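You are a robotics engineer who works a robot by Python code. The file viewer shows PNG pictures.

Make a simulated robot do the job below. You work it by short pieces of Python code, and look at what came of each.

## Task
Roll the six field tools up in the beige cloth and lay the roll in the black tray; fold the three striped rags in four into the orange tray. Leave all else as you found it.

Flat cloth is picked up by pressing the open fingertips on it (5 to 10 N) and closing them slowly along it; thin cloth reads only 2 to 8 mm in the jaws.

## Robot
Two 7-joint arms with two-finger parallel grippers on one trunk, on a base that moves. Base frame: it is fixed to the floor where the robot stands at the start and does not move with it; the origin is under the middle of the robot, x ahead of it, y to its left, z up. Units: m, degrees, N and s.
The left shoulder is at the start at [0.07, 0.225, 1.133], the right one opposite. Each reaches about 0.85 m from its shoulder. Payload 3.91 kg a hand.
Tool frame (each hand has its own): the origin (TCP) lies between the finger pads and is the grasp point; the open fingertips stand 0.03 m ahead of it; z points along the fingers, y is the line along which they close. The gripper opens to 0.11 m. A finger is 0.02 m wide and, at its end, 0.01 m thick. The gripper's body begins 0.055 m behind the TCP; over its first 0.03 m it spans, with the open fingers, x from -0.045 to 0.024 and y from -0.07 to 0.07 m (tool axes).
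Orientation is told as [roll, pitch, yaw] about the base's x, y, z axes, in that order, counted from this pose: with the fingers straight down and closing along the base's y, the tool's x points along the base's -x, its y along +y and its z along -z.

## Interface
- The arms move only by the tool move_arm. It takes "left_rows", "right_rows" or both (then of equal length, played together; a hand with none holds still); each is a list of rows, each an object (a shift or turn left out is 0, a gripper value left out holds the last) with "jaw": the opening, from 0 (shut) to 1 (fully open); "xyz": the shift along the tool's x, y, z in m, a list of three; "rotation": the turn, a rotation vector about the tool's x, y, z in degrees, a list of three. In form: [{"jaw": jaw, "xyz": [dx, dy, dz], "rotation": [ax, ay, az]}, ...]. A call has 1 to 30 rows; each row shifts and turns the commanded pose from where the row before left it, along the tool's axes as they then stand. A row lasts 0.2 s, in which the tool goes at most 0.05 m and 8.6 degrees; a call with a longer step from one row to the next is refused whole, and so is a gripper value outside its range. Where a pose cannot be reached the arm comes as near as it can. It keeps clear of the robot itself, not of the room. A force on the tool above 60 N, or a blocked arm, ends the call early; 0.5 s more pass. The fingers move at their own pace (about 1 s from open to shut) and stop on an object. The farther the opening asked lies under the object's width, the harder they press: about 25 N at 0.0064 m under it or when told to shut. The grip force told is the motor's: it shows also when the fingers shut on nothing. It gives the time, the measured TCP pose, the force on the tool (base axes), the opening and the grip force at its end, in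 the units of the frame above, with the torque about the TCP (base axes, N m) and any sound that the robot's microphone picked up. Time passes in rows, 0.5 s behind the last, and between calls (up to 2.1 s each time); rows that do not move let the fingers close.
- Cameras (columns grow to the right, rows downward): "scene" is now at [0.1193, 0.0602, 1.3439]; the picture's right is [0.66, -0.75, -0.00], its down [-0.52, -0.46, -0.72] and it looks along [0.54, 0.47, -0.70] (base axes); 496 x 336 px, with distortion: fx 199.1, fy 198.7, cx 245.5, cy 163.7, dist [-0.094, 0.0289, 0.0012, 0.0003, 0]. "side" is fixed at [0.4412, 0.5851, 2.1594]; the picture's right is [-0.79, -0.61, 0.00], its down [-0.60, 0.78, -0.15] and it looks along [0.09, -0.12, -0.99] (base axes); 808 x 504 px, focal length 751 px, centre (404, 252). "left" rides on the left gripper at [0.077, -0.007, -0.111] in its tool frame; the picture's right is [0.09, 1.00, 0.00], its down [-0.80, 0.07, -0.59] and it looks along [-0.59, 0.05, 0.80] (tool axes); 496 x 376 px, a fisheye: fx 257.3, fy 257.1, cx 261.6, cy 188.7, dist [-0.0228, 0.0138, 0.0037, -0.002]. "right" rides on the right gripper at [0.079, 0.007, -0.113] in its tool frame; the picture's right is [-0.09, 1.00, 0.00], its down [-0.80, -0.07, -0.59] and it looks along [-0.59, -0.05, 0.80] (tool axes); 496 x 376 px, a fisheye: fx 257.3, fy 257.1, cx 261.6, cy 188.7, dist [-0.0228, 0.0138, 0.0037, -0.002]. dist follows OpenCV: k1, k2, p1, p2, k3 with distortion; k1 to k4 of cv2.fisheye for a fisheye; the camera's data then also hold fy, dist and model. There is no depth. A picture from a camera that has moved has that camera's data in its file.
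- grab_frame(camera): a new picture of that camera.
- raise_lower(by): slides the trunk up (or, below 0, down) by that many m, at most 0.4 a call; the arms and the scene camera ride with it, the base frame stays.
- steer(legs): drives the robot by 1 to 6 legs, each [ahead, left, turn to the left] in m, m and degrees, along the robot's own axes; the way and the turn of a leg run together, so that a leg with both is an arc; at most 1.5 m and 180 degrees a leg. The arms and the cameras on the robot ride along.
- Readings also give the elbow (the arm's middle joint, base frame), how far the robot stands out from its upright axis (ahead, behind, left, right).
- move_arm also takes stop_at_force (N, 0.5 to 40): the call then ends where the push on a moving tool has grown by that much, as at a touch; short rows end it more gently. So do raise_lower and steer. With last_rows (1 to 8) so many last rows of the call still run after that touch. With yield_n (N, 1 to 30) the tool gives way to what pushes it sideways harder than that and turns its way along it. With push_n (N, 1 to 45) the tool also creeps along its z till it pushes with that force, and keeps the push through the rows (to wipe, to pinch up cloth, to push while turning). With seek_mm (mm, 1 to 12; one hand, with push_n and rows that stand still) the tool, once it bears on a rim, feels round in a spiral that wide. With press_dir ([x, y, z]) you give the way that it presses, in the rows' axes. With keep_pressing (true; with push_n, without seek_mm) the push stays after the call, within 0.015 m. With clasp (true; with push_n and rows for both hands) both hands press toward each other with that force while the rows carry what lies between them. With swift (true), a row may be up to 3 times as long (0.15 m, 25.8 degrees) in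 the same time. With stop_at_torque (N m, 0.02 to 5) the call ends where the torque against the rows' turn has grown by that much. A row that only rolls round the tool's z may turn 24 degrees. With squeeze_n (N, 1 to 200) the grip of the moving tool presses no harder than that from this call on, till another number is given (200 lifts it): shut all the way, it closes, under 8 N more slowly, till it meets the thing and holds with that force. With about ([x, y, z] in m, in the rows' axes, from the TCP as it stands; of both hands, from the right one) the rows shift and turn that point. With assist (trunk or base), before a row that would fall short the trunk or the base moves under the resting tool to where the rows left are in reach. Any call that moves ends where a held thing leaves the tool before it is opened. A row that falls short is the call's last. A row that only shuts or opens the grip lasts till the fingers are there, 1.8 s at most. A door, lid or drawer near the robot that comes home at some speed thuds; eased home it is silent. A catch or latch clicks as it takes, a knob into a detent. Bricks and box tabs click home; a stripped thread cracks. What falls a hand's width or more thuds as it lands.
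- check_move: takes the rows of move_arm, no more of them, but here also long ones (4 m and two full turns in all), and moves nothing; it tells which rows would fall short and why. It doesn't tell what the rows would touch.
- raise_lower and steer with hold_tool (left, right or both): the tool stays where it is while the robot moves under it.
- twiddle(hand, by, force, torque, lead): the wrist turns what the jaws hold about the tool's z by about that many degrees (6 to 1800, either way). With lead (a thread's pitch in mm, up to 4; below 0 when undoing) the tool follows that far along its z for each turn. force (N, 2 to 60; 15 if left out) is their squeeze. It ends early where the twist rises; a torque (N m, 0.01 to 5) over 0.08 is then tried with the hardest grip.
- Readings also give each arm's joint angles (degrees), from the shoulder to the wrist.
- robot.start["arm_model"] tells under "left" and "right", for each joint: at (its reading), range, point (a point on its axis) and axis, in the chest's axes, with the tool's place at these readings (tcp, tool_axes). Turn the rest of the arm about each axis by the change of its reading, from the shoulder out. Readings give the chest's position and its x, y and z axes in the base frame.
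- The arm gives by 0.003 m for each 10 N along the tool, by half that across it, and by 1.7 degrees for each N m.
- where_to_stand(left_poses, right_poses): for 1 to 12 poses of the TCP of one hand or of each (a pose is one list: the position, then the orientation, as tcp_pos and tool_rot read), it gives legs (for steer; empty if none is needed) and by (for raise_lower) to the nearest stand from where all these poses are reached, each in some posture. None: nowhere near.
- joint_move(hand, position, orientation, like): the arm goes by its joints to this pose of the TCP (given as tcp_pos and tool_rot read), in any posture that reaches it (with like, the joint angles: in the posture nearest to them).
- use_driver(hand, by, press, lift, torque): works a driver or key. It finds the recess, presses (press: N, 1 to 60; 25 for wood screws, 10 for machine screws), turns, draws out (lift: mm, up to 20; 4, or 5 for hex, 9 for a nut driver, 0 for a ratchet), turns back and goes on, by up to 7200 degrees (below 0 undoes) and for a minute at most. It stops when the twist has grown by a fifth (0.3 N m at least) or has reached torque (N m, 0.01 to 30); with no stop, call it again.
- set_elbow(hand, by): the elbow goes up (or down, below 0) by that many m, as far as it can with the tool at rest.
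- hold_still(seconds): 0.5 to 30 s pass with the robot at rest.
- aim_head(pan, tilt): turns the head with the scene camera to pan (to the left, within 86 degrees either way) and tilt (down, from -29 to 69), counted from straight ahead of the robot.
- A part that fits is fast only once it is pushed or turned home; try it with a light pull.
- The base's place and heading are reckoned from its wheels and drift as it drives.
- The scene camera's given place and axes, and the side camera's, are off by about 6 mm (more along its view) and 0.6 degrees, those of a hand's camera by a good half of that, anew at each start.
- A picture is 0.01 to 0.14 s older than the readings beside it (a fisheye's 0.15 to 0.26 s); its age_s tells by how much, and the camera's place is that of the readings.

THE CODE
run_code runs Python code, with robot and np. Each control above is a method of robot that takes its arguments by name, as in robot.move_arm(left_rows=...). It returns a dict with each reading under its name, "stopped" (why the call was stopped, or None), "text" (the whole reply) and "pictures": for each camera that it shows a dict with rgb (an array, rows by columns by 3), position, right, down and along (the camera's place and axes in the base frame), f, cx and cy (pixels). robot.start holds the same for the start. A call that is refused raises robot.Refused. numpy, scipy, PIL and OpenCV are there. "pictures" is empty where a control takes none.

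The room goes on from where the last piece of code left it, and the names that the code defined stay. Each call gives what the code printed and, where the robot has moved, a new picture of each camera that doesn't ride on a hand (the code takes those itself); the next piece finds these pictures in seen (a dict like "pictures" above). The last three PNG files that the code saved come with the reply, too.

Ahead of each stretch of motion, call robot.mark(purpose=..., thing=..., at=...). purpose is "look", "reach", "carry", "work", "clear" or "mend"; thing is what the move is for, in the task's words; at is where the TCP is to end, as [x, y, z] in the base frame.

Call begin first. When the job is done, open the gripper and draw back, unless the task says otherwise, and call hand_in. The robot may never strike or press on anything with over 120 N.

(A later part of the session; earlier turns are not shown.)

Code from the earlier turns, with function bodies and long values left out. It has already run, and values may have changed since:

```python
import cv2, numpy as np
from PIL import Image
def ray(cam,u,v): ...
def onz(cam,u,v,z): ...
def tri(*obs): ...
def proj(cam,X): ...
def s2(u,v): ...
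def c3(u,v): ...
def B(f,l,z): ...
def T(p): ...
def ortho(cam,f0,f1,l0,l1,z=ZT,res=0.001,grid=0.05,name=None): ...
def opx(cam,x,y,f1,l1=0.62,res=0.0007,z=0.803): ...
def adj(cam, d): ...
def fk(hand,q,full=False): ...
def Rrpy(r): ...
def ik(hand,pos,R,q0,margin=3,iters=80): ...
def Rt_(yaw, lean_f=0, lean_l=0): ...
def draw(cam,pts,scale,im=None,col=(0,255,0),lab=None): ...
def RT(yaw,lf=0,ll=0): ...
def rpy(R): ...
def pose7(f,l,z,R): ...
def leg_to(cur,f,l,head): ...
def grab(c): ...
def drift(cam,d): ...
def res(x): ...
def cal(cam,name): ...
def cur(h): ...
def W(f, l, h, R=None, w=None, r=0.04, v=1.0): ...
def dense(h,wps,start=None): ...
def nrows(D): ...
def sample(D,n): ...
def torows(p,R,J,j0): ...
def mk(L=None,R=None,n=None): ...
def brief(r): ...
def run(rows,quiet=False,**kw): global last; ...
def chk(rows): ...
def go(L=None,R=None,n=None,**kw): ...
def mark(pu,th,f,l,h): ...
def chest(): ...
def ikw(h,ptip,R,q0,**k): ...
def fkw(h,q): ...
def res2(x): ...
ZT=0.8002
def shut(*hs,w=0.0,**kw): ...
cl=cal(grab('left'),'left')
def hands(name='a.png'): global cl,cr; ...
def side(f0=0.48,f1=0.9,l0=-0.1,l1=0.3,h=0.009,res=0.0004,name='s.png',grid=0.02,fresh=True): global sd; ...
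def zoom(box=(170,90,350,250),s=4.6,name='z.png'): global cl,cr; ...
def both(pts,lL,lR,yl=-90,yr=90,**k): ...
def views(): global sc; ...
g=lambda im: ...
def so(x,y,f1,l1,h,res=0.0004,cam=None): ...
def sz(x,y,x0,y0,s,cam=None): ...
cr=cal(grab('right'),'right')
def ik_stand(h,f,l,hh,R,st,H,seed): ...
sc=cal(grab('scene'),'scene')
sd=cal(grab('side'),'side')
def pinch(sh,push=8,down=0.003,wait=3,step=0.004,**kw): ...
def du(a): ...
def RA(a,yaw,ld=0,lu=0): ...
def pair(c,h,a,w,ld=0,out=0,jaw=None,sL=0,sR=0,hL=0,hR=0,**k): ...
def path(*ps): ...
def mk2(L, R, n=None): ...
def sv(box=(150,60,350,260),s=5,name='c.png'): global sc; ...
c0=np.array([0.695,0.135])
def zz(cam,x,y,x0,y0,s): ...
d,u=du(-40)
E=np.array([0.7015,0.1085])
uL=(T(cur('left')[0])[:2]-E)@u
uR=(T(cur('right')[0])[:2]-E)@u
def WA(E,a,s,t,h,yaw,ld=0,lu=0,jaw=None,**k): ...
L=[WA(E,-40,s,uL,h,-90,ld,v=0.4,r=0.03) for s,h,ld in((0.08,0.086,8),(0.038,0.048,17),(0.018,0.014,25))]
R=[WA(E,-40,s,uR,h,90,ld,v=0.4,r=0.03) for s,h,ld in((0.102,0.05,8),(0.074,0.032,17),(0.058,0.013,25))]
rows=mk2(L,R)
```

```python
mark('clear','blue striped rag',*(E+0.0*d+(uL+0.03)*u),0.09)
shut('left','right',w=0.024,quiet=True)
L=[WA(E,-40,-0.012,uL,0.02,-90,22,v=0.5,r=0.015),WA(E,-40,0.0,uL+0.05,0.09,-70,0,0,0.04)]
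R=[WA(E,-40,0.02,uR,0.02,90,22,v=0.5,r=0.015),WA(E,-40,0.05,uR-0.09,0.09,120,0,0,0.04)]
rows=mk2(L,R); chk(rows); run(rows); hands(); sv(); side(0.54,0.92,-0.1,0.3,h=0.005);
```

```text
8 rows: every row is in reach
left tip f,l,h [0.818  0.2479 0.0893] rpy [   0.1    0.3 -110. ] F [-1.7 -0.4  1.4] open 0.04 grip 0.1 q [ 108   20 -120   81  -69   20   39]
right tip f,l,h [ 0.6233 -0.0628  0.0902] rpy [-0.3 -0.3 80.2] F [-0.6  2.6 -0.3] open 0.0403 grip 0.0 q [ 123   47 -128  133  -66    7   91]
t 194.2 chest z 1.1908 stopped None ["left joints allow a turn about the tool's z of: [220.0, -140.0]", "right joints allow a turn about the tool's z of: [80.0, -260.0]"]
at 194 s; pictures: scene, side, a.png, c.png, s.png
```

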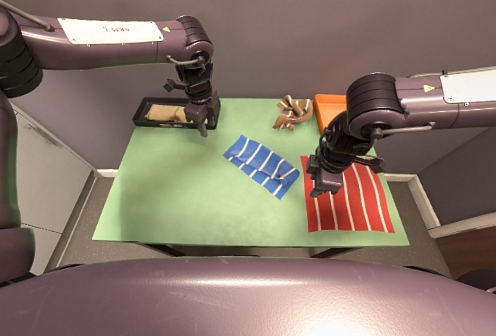

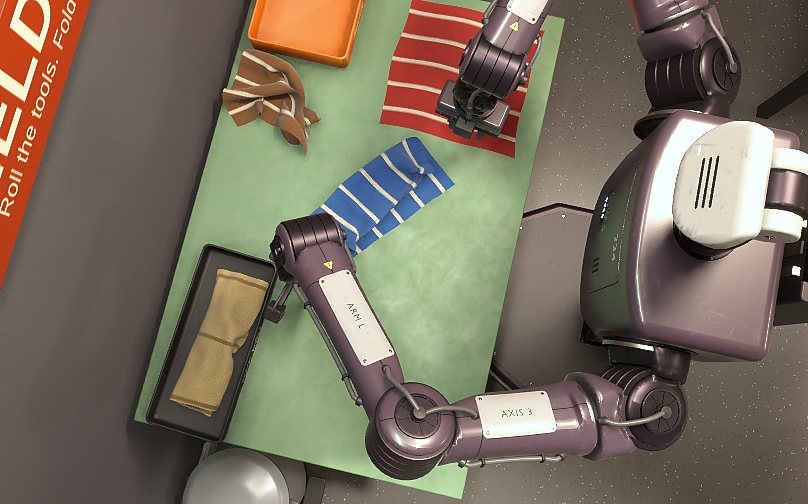

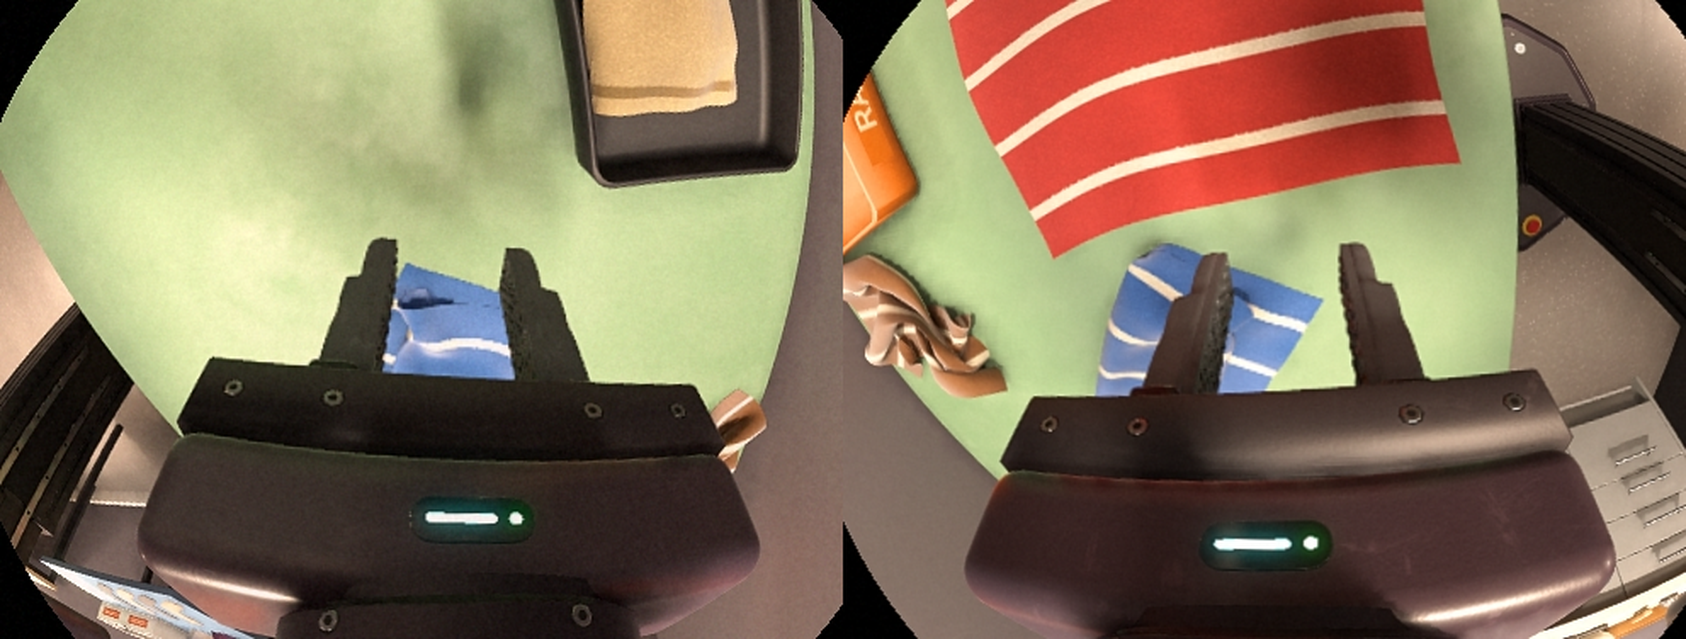

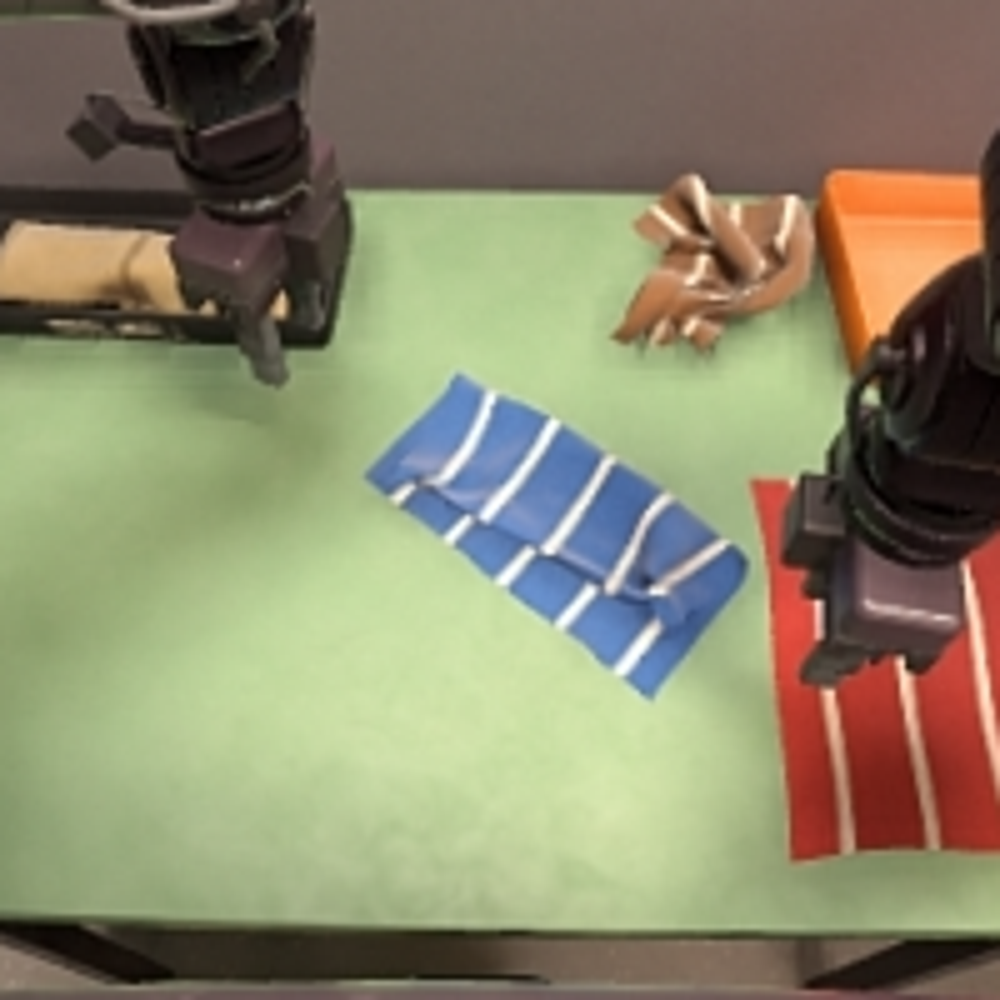

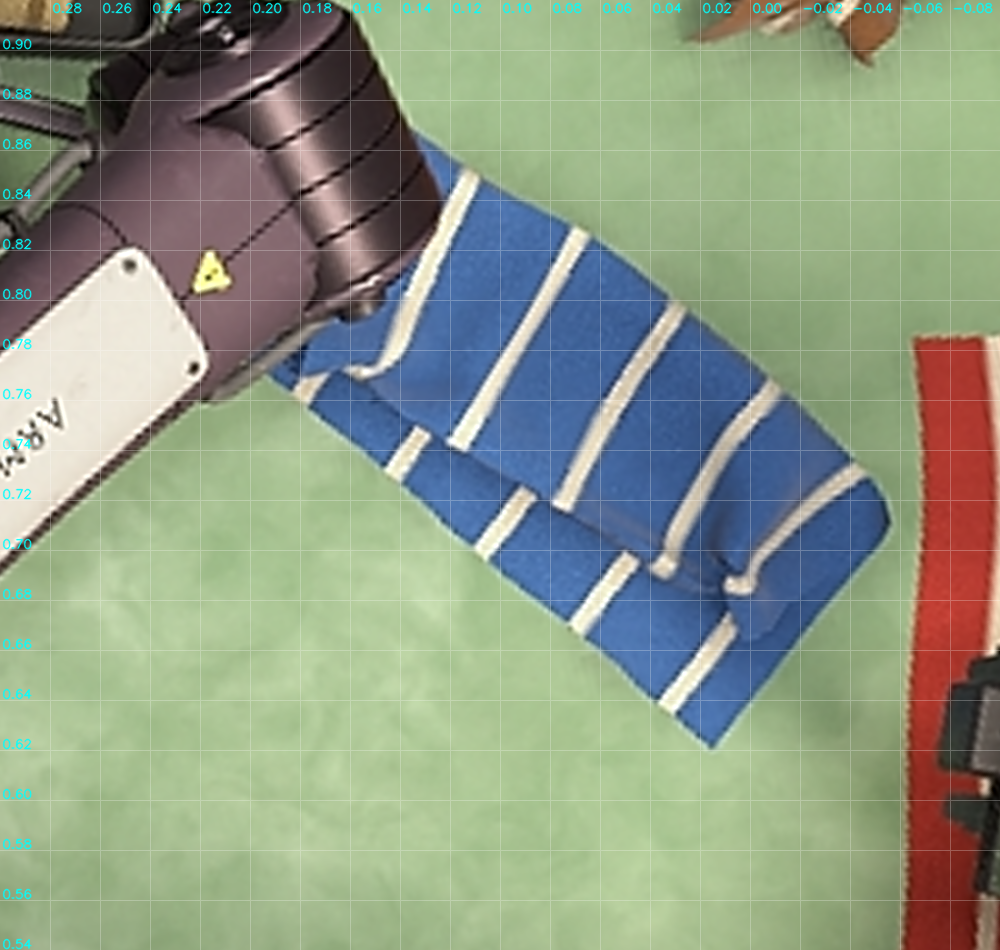

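```python
a=ortho(sd,0.6,0.76,-0.07,0.09,z=ZT+0.008,res=0.0002,grid=0.01); b=ortho(cr,0.6,0.76,-0.07,0.09,z=ZT+0.008,res=0.0002,grid=0.01)
g=lambda im:(255*(im/255.)**0.75).astype(np.uint8)
Image.fromarray(g(np.hstack([a,b]))).save('a.png')
a=ortho(cl,0.72,0.88,0.08,0.24,z=ZT+0.005,res=0.0002,grid=0.01); b=ortho(sc,0.6,0.76,-0.07,0.09,z=ZT+0.008,res=0.0002,grid=0.01)
Image.fromarray(g(np.hstack([a,b]))).save('b.png')
```

```text
at 194 s; pictures: a.png, b.png
```

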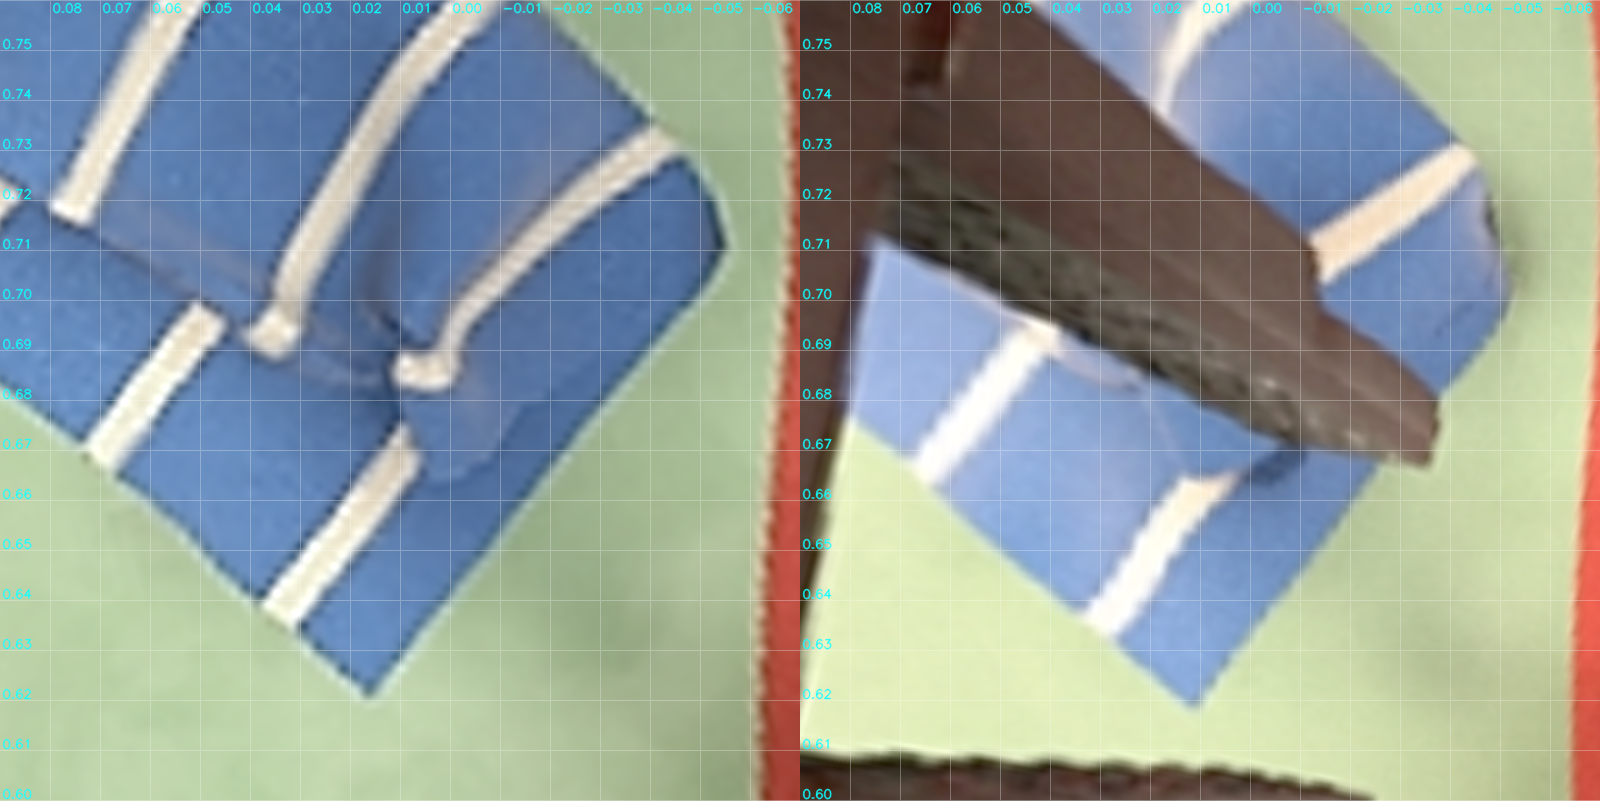

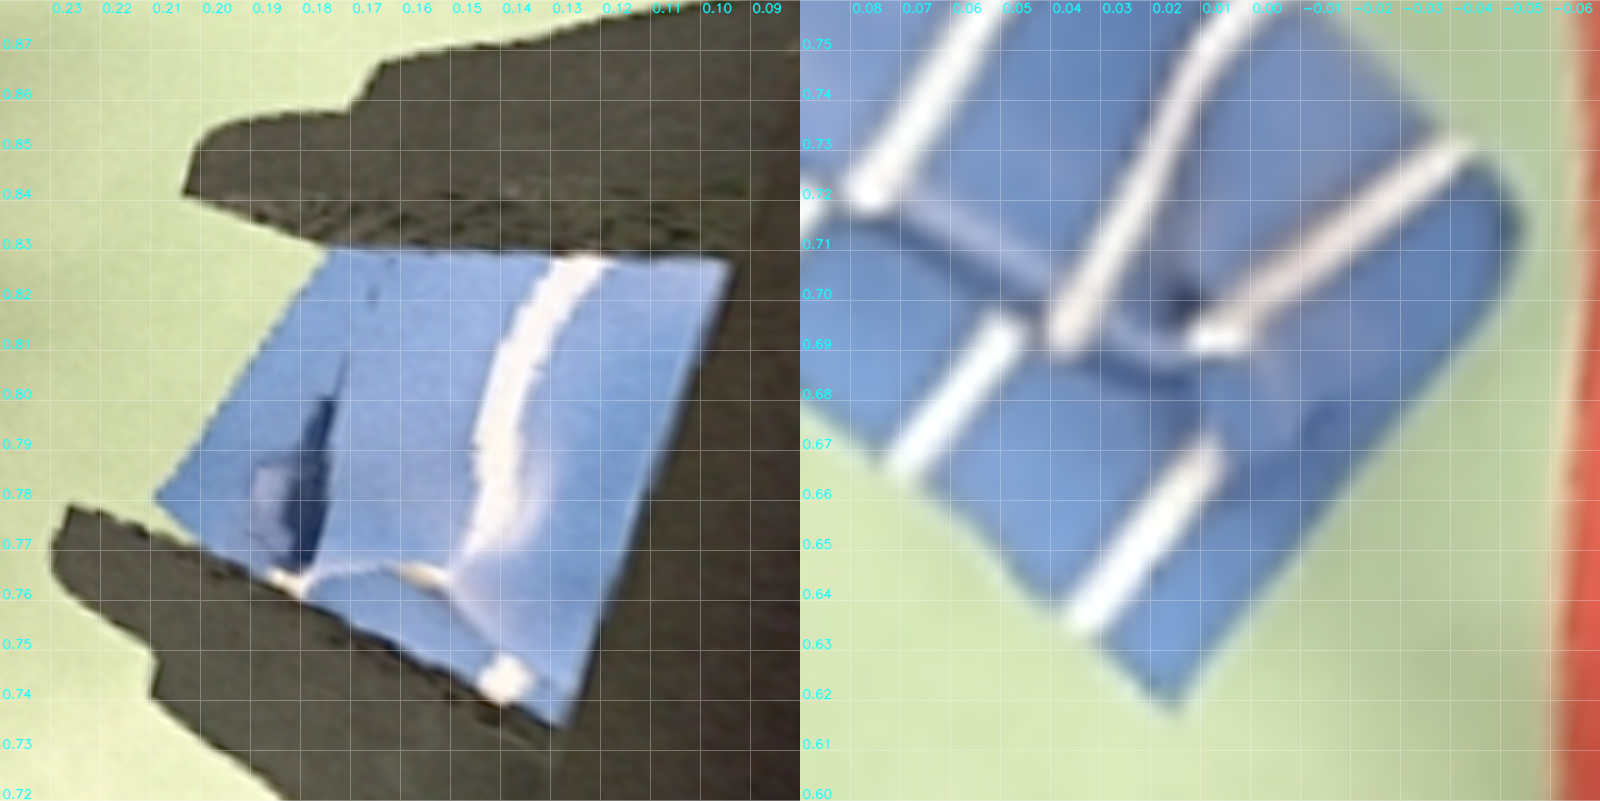

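```python
side(0.45,1.12,-0.40,0.35)
hands()
sv()
print(cur('left'),cur('right'))
```

```text
(array([0.6405, 0.566 , 0.8895]), array([[-0.0802,  0.9968,  0.0013],
       [ 0.9968,  0.0802,  0.0054],
       [ 0.0052,  0.0017, -1.    ]])) (array([0.5928, 0.2024, 0.8904]), array([[ 0.2554, -0.9668,  0.0037],
       [-0.9668, -0.2554,  0.0064],
       [-0.0052, -0.0052, -1.    ]]))
at 194 s; pictures: s.png, a.png, c.png
```

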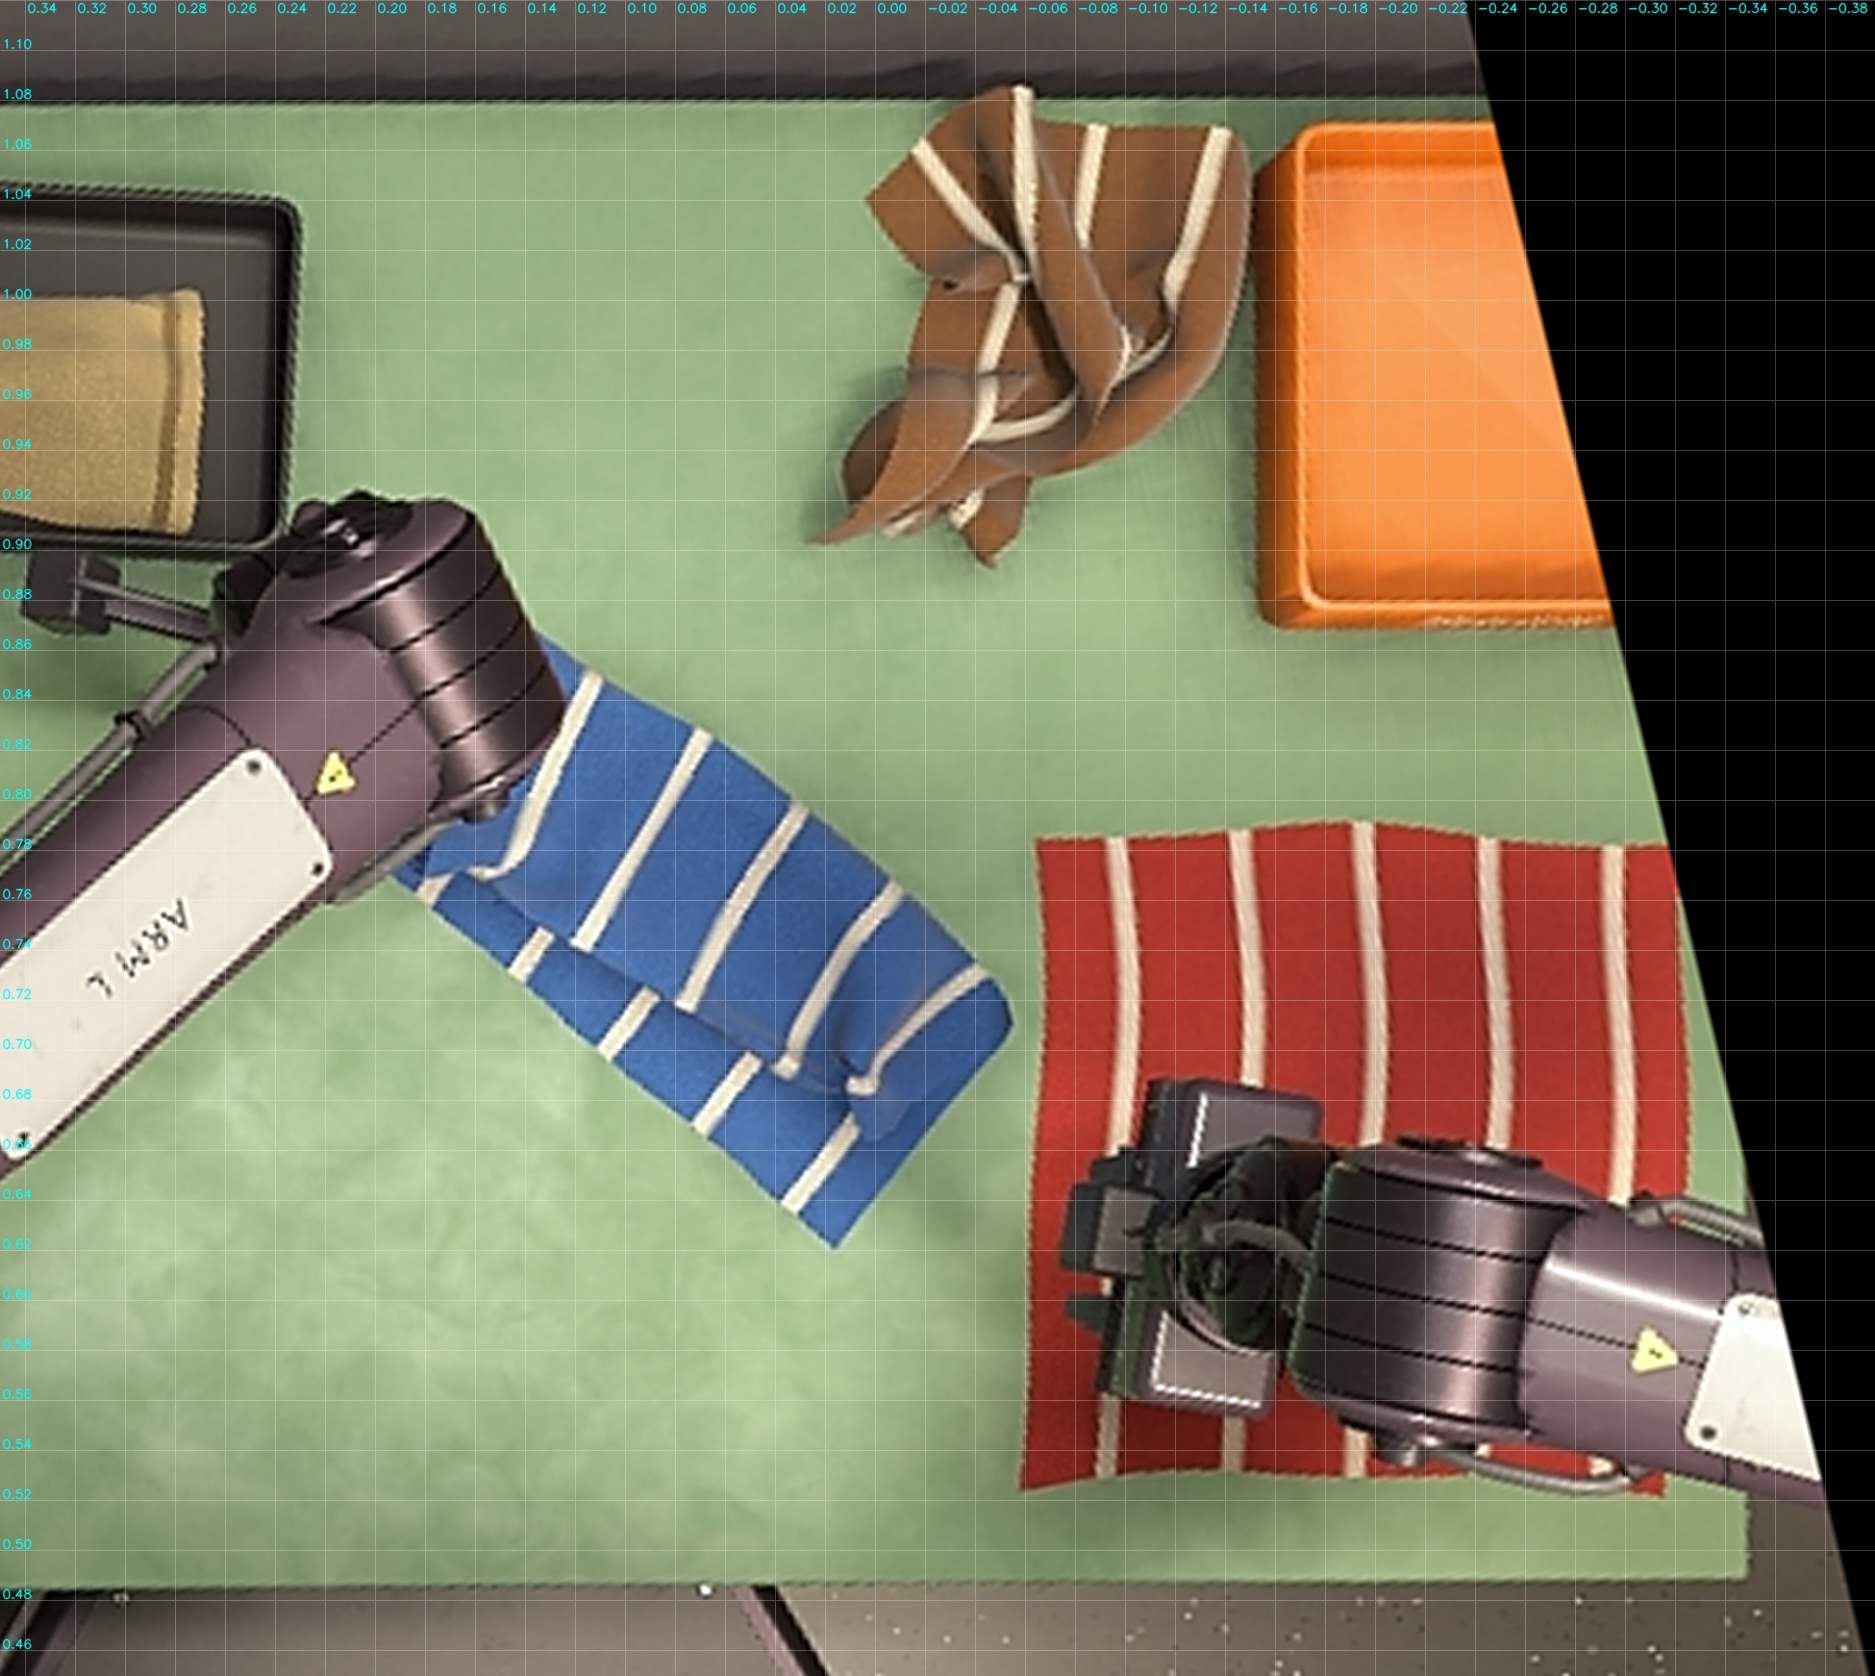

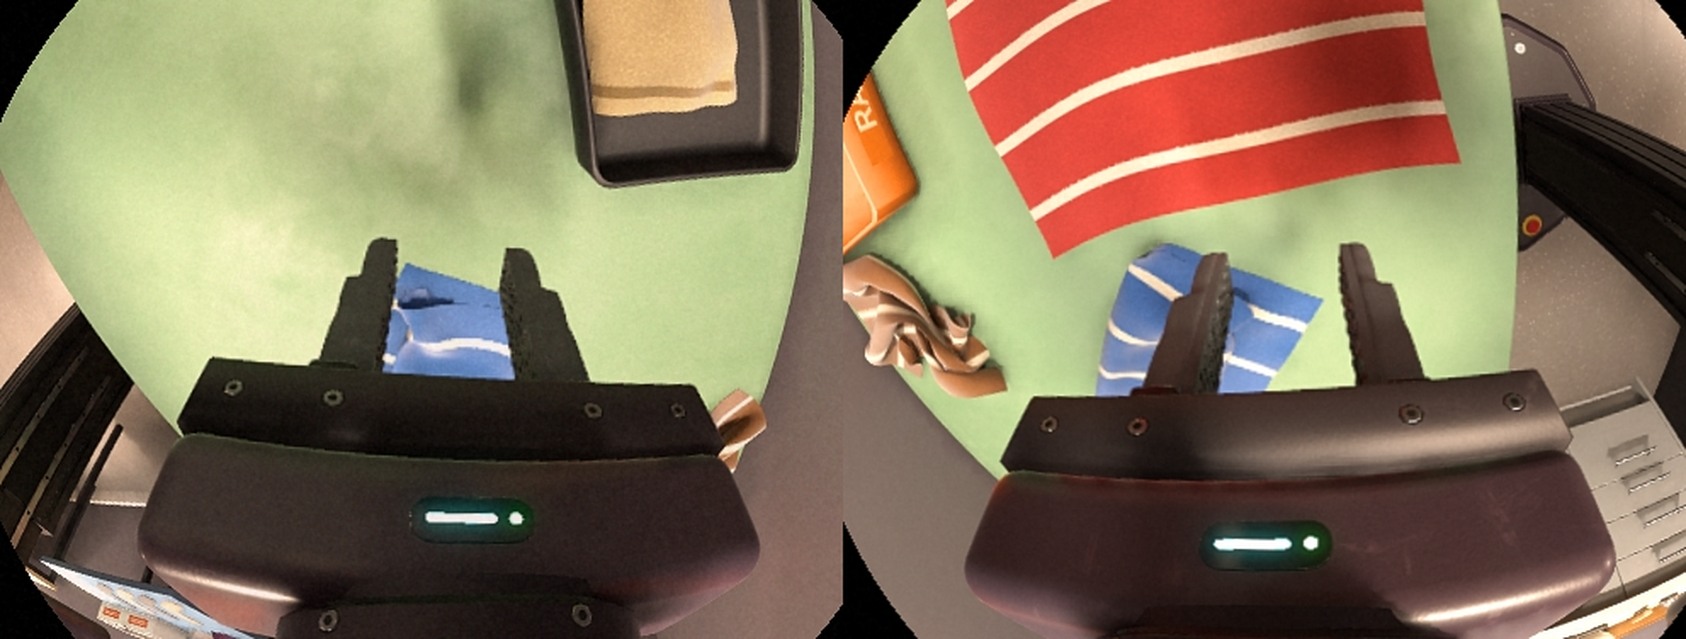

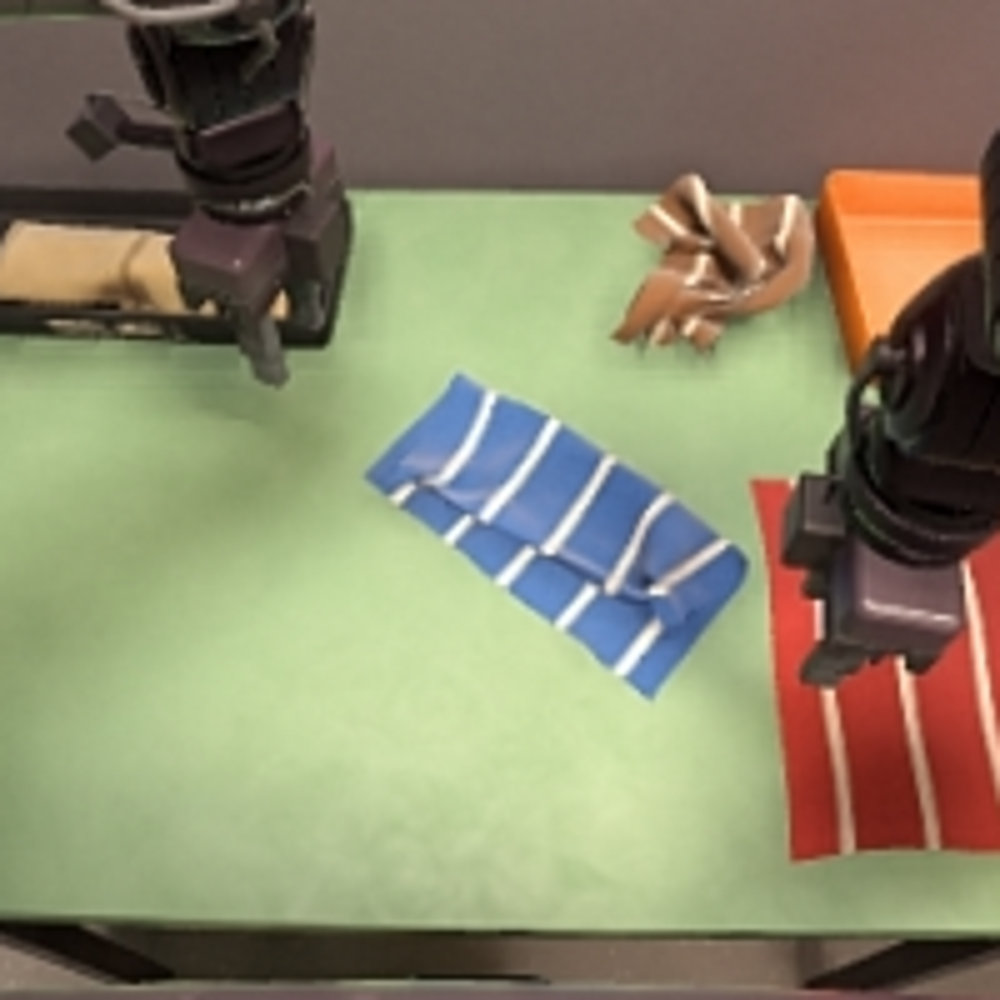

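```python
side(0.60,0.90,-0.08,0.22,h=0.006,res=0.00025)
from PIL import Image
im=Image.fromarray(cr['rgb']).crop((140,130,300,250)).resize((1280,960),Image.BICUBIC); im.save('a.png')
im=Image.fromarray(cl['rgb']).crop((200,130,330,230)).resize((1300,1000),Image.BICUBIC); im.save('b.png')
import dis
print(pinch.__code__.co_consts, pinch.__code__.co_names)
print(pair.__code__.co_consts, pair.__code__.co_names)
```

```text
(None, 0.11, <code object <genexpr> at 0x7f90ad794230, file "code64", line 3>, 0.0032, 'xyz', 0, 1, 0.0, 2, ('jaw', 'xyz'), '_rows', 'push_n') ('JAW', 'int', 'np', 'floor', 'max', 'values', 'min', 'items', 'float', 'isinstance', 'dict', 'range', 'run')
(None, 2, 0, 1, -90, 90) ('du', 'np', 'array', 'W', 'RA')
at 194 s; pictures: s.png, a.png, b.png
```

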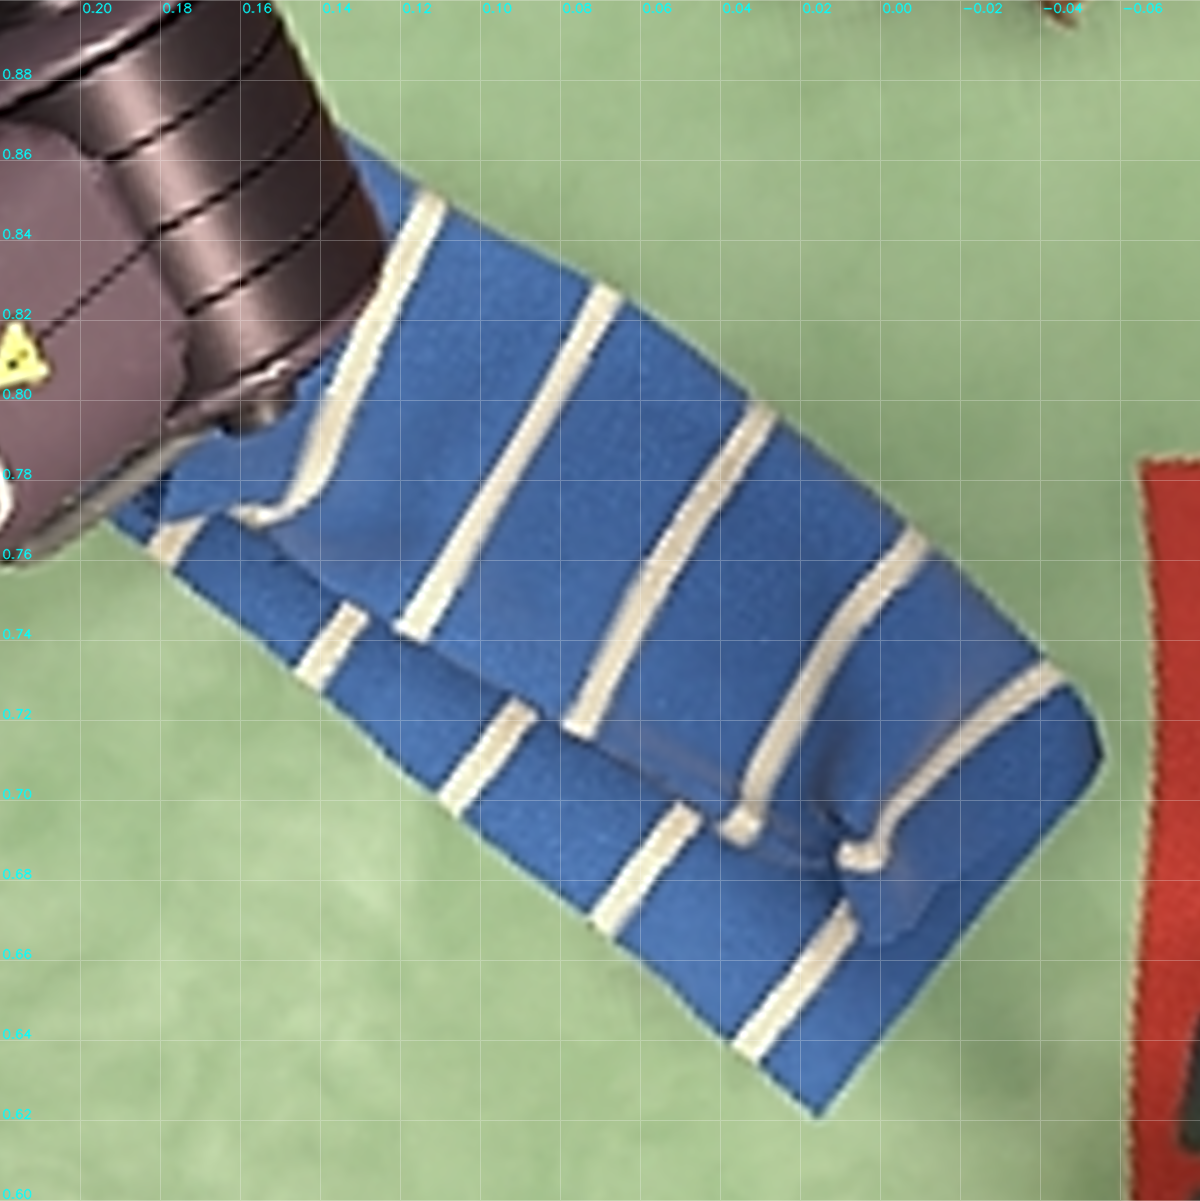

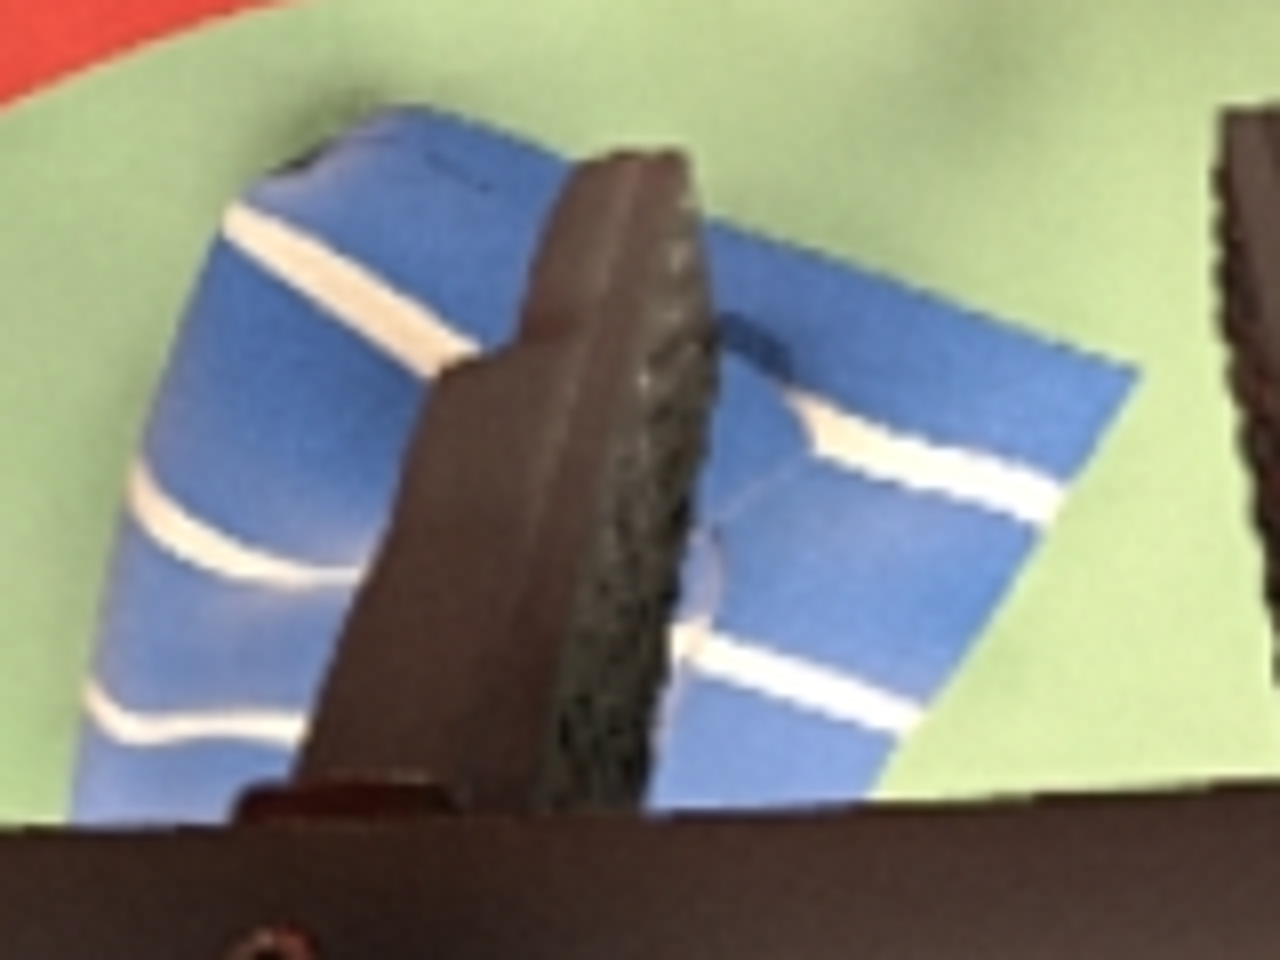

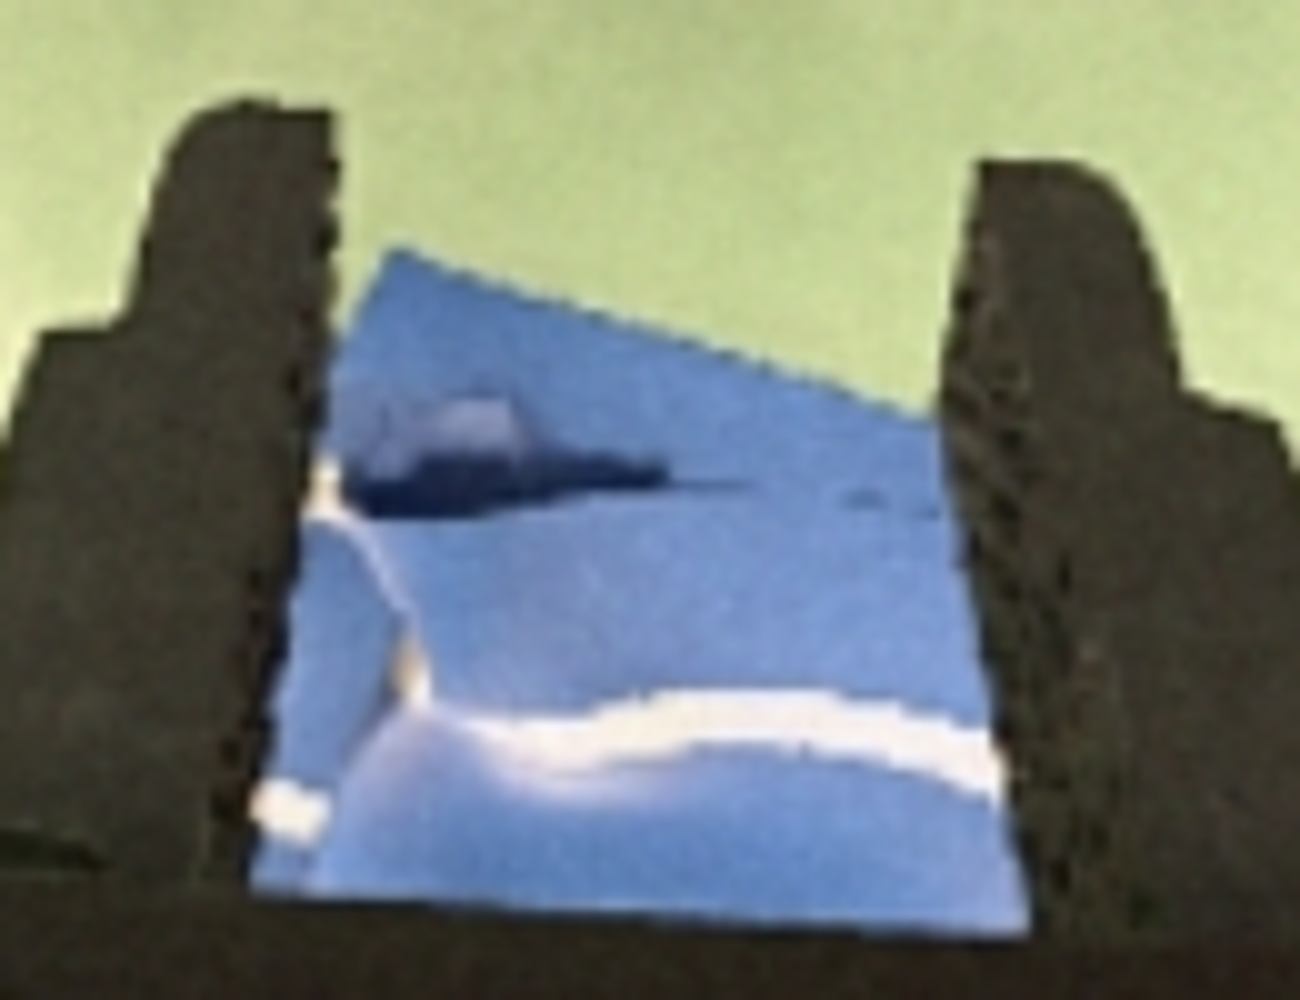

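```python
c0=cal(robot.start['pictures']['side'],'side')
im=ortho(c0,0.45,1.12,-0.40,0.60,z=ZT+0.003,res=0.0006,grid=0.05,name='s.png')
```

```text
at 194 s; pictures: s.png
```

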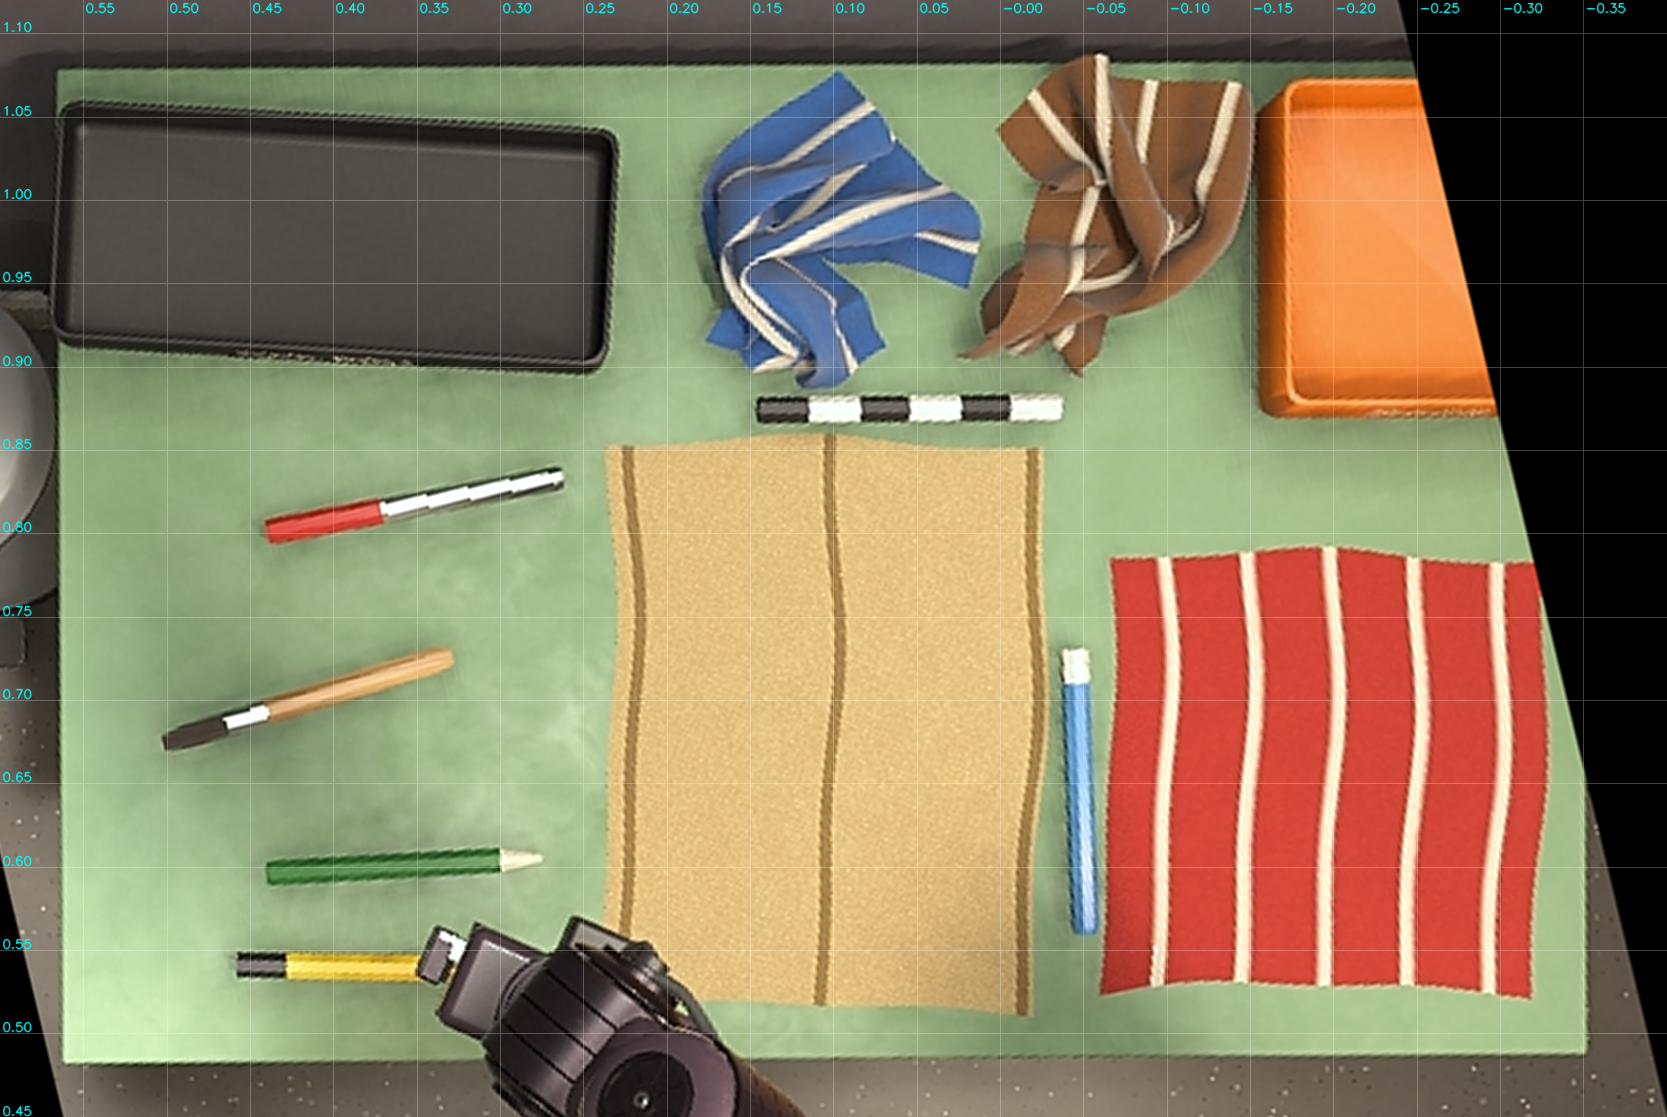

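```python
mark('mend','blue rag',0.677,0.0,0.04)
r=go(R=[W(0.66,-0.02,0.07,RT(60),0.04),W(0.677,0.0,0.04,RT(50),0.04)])
hands()
side(0.60,0.90,-0.08,0.22,h=0.006,res=0.0004)
im=Image.fromarray(cr['rgb']).crop((160,90,360,240)).resize((1200,900),Image.BICUBIC); im.save('b.png')
for p in [(0.665,0.0,0.01),(0.686,0.005,0.01),(0.621,0.014,0.002)]:
    print(p,proj(cr,B(p[0],p[1],ZT+p[2])))
```

```text
left tip f,l,h [0.8178 0.2478 0.0895] rpy [   0.1    0.2 -110. ] F [-2.1 -0.   1.4] open 0.04 grip 0.2 q [ 108   20 -120   81  -69   20   39]
right tip f,l,h [0.6771 0.0011 0.0389] rpy [-0.   0.1 50.1] F [0.7 0.8 0.4] open 0.0403 grip 0.1 q [ 109   31 -124  115  -62    5  122]
t 196.0 chest z 1.1903 stopped None ["right joints allow a turn about the tool's z of: [50.0, -300.0]"]
(0.665, 0.0, 0.01) [[269.8153 125.9517]]
(0.686, 0.005, 0.01) [[254.479  148.0372]]
(0.621, 0.014, 0.002) [[325.3722  97.614 ]]
at 196 s; pictures: scene, side, a.png, s.png, b.png
```

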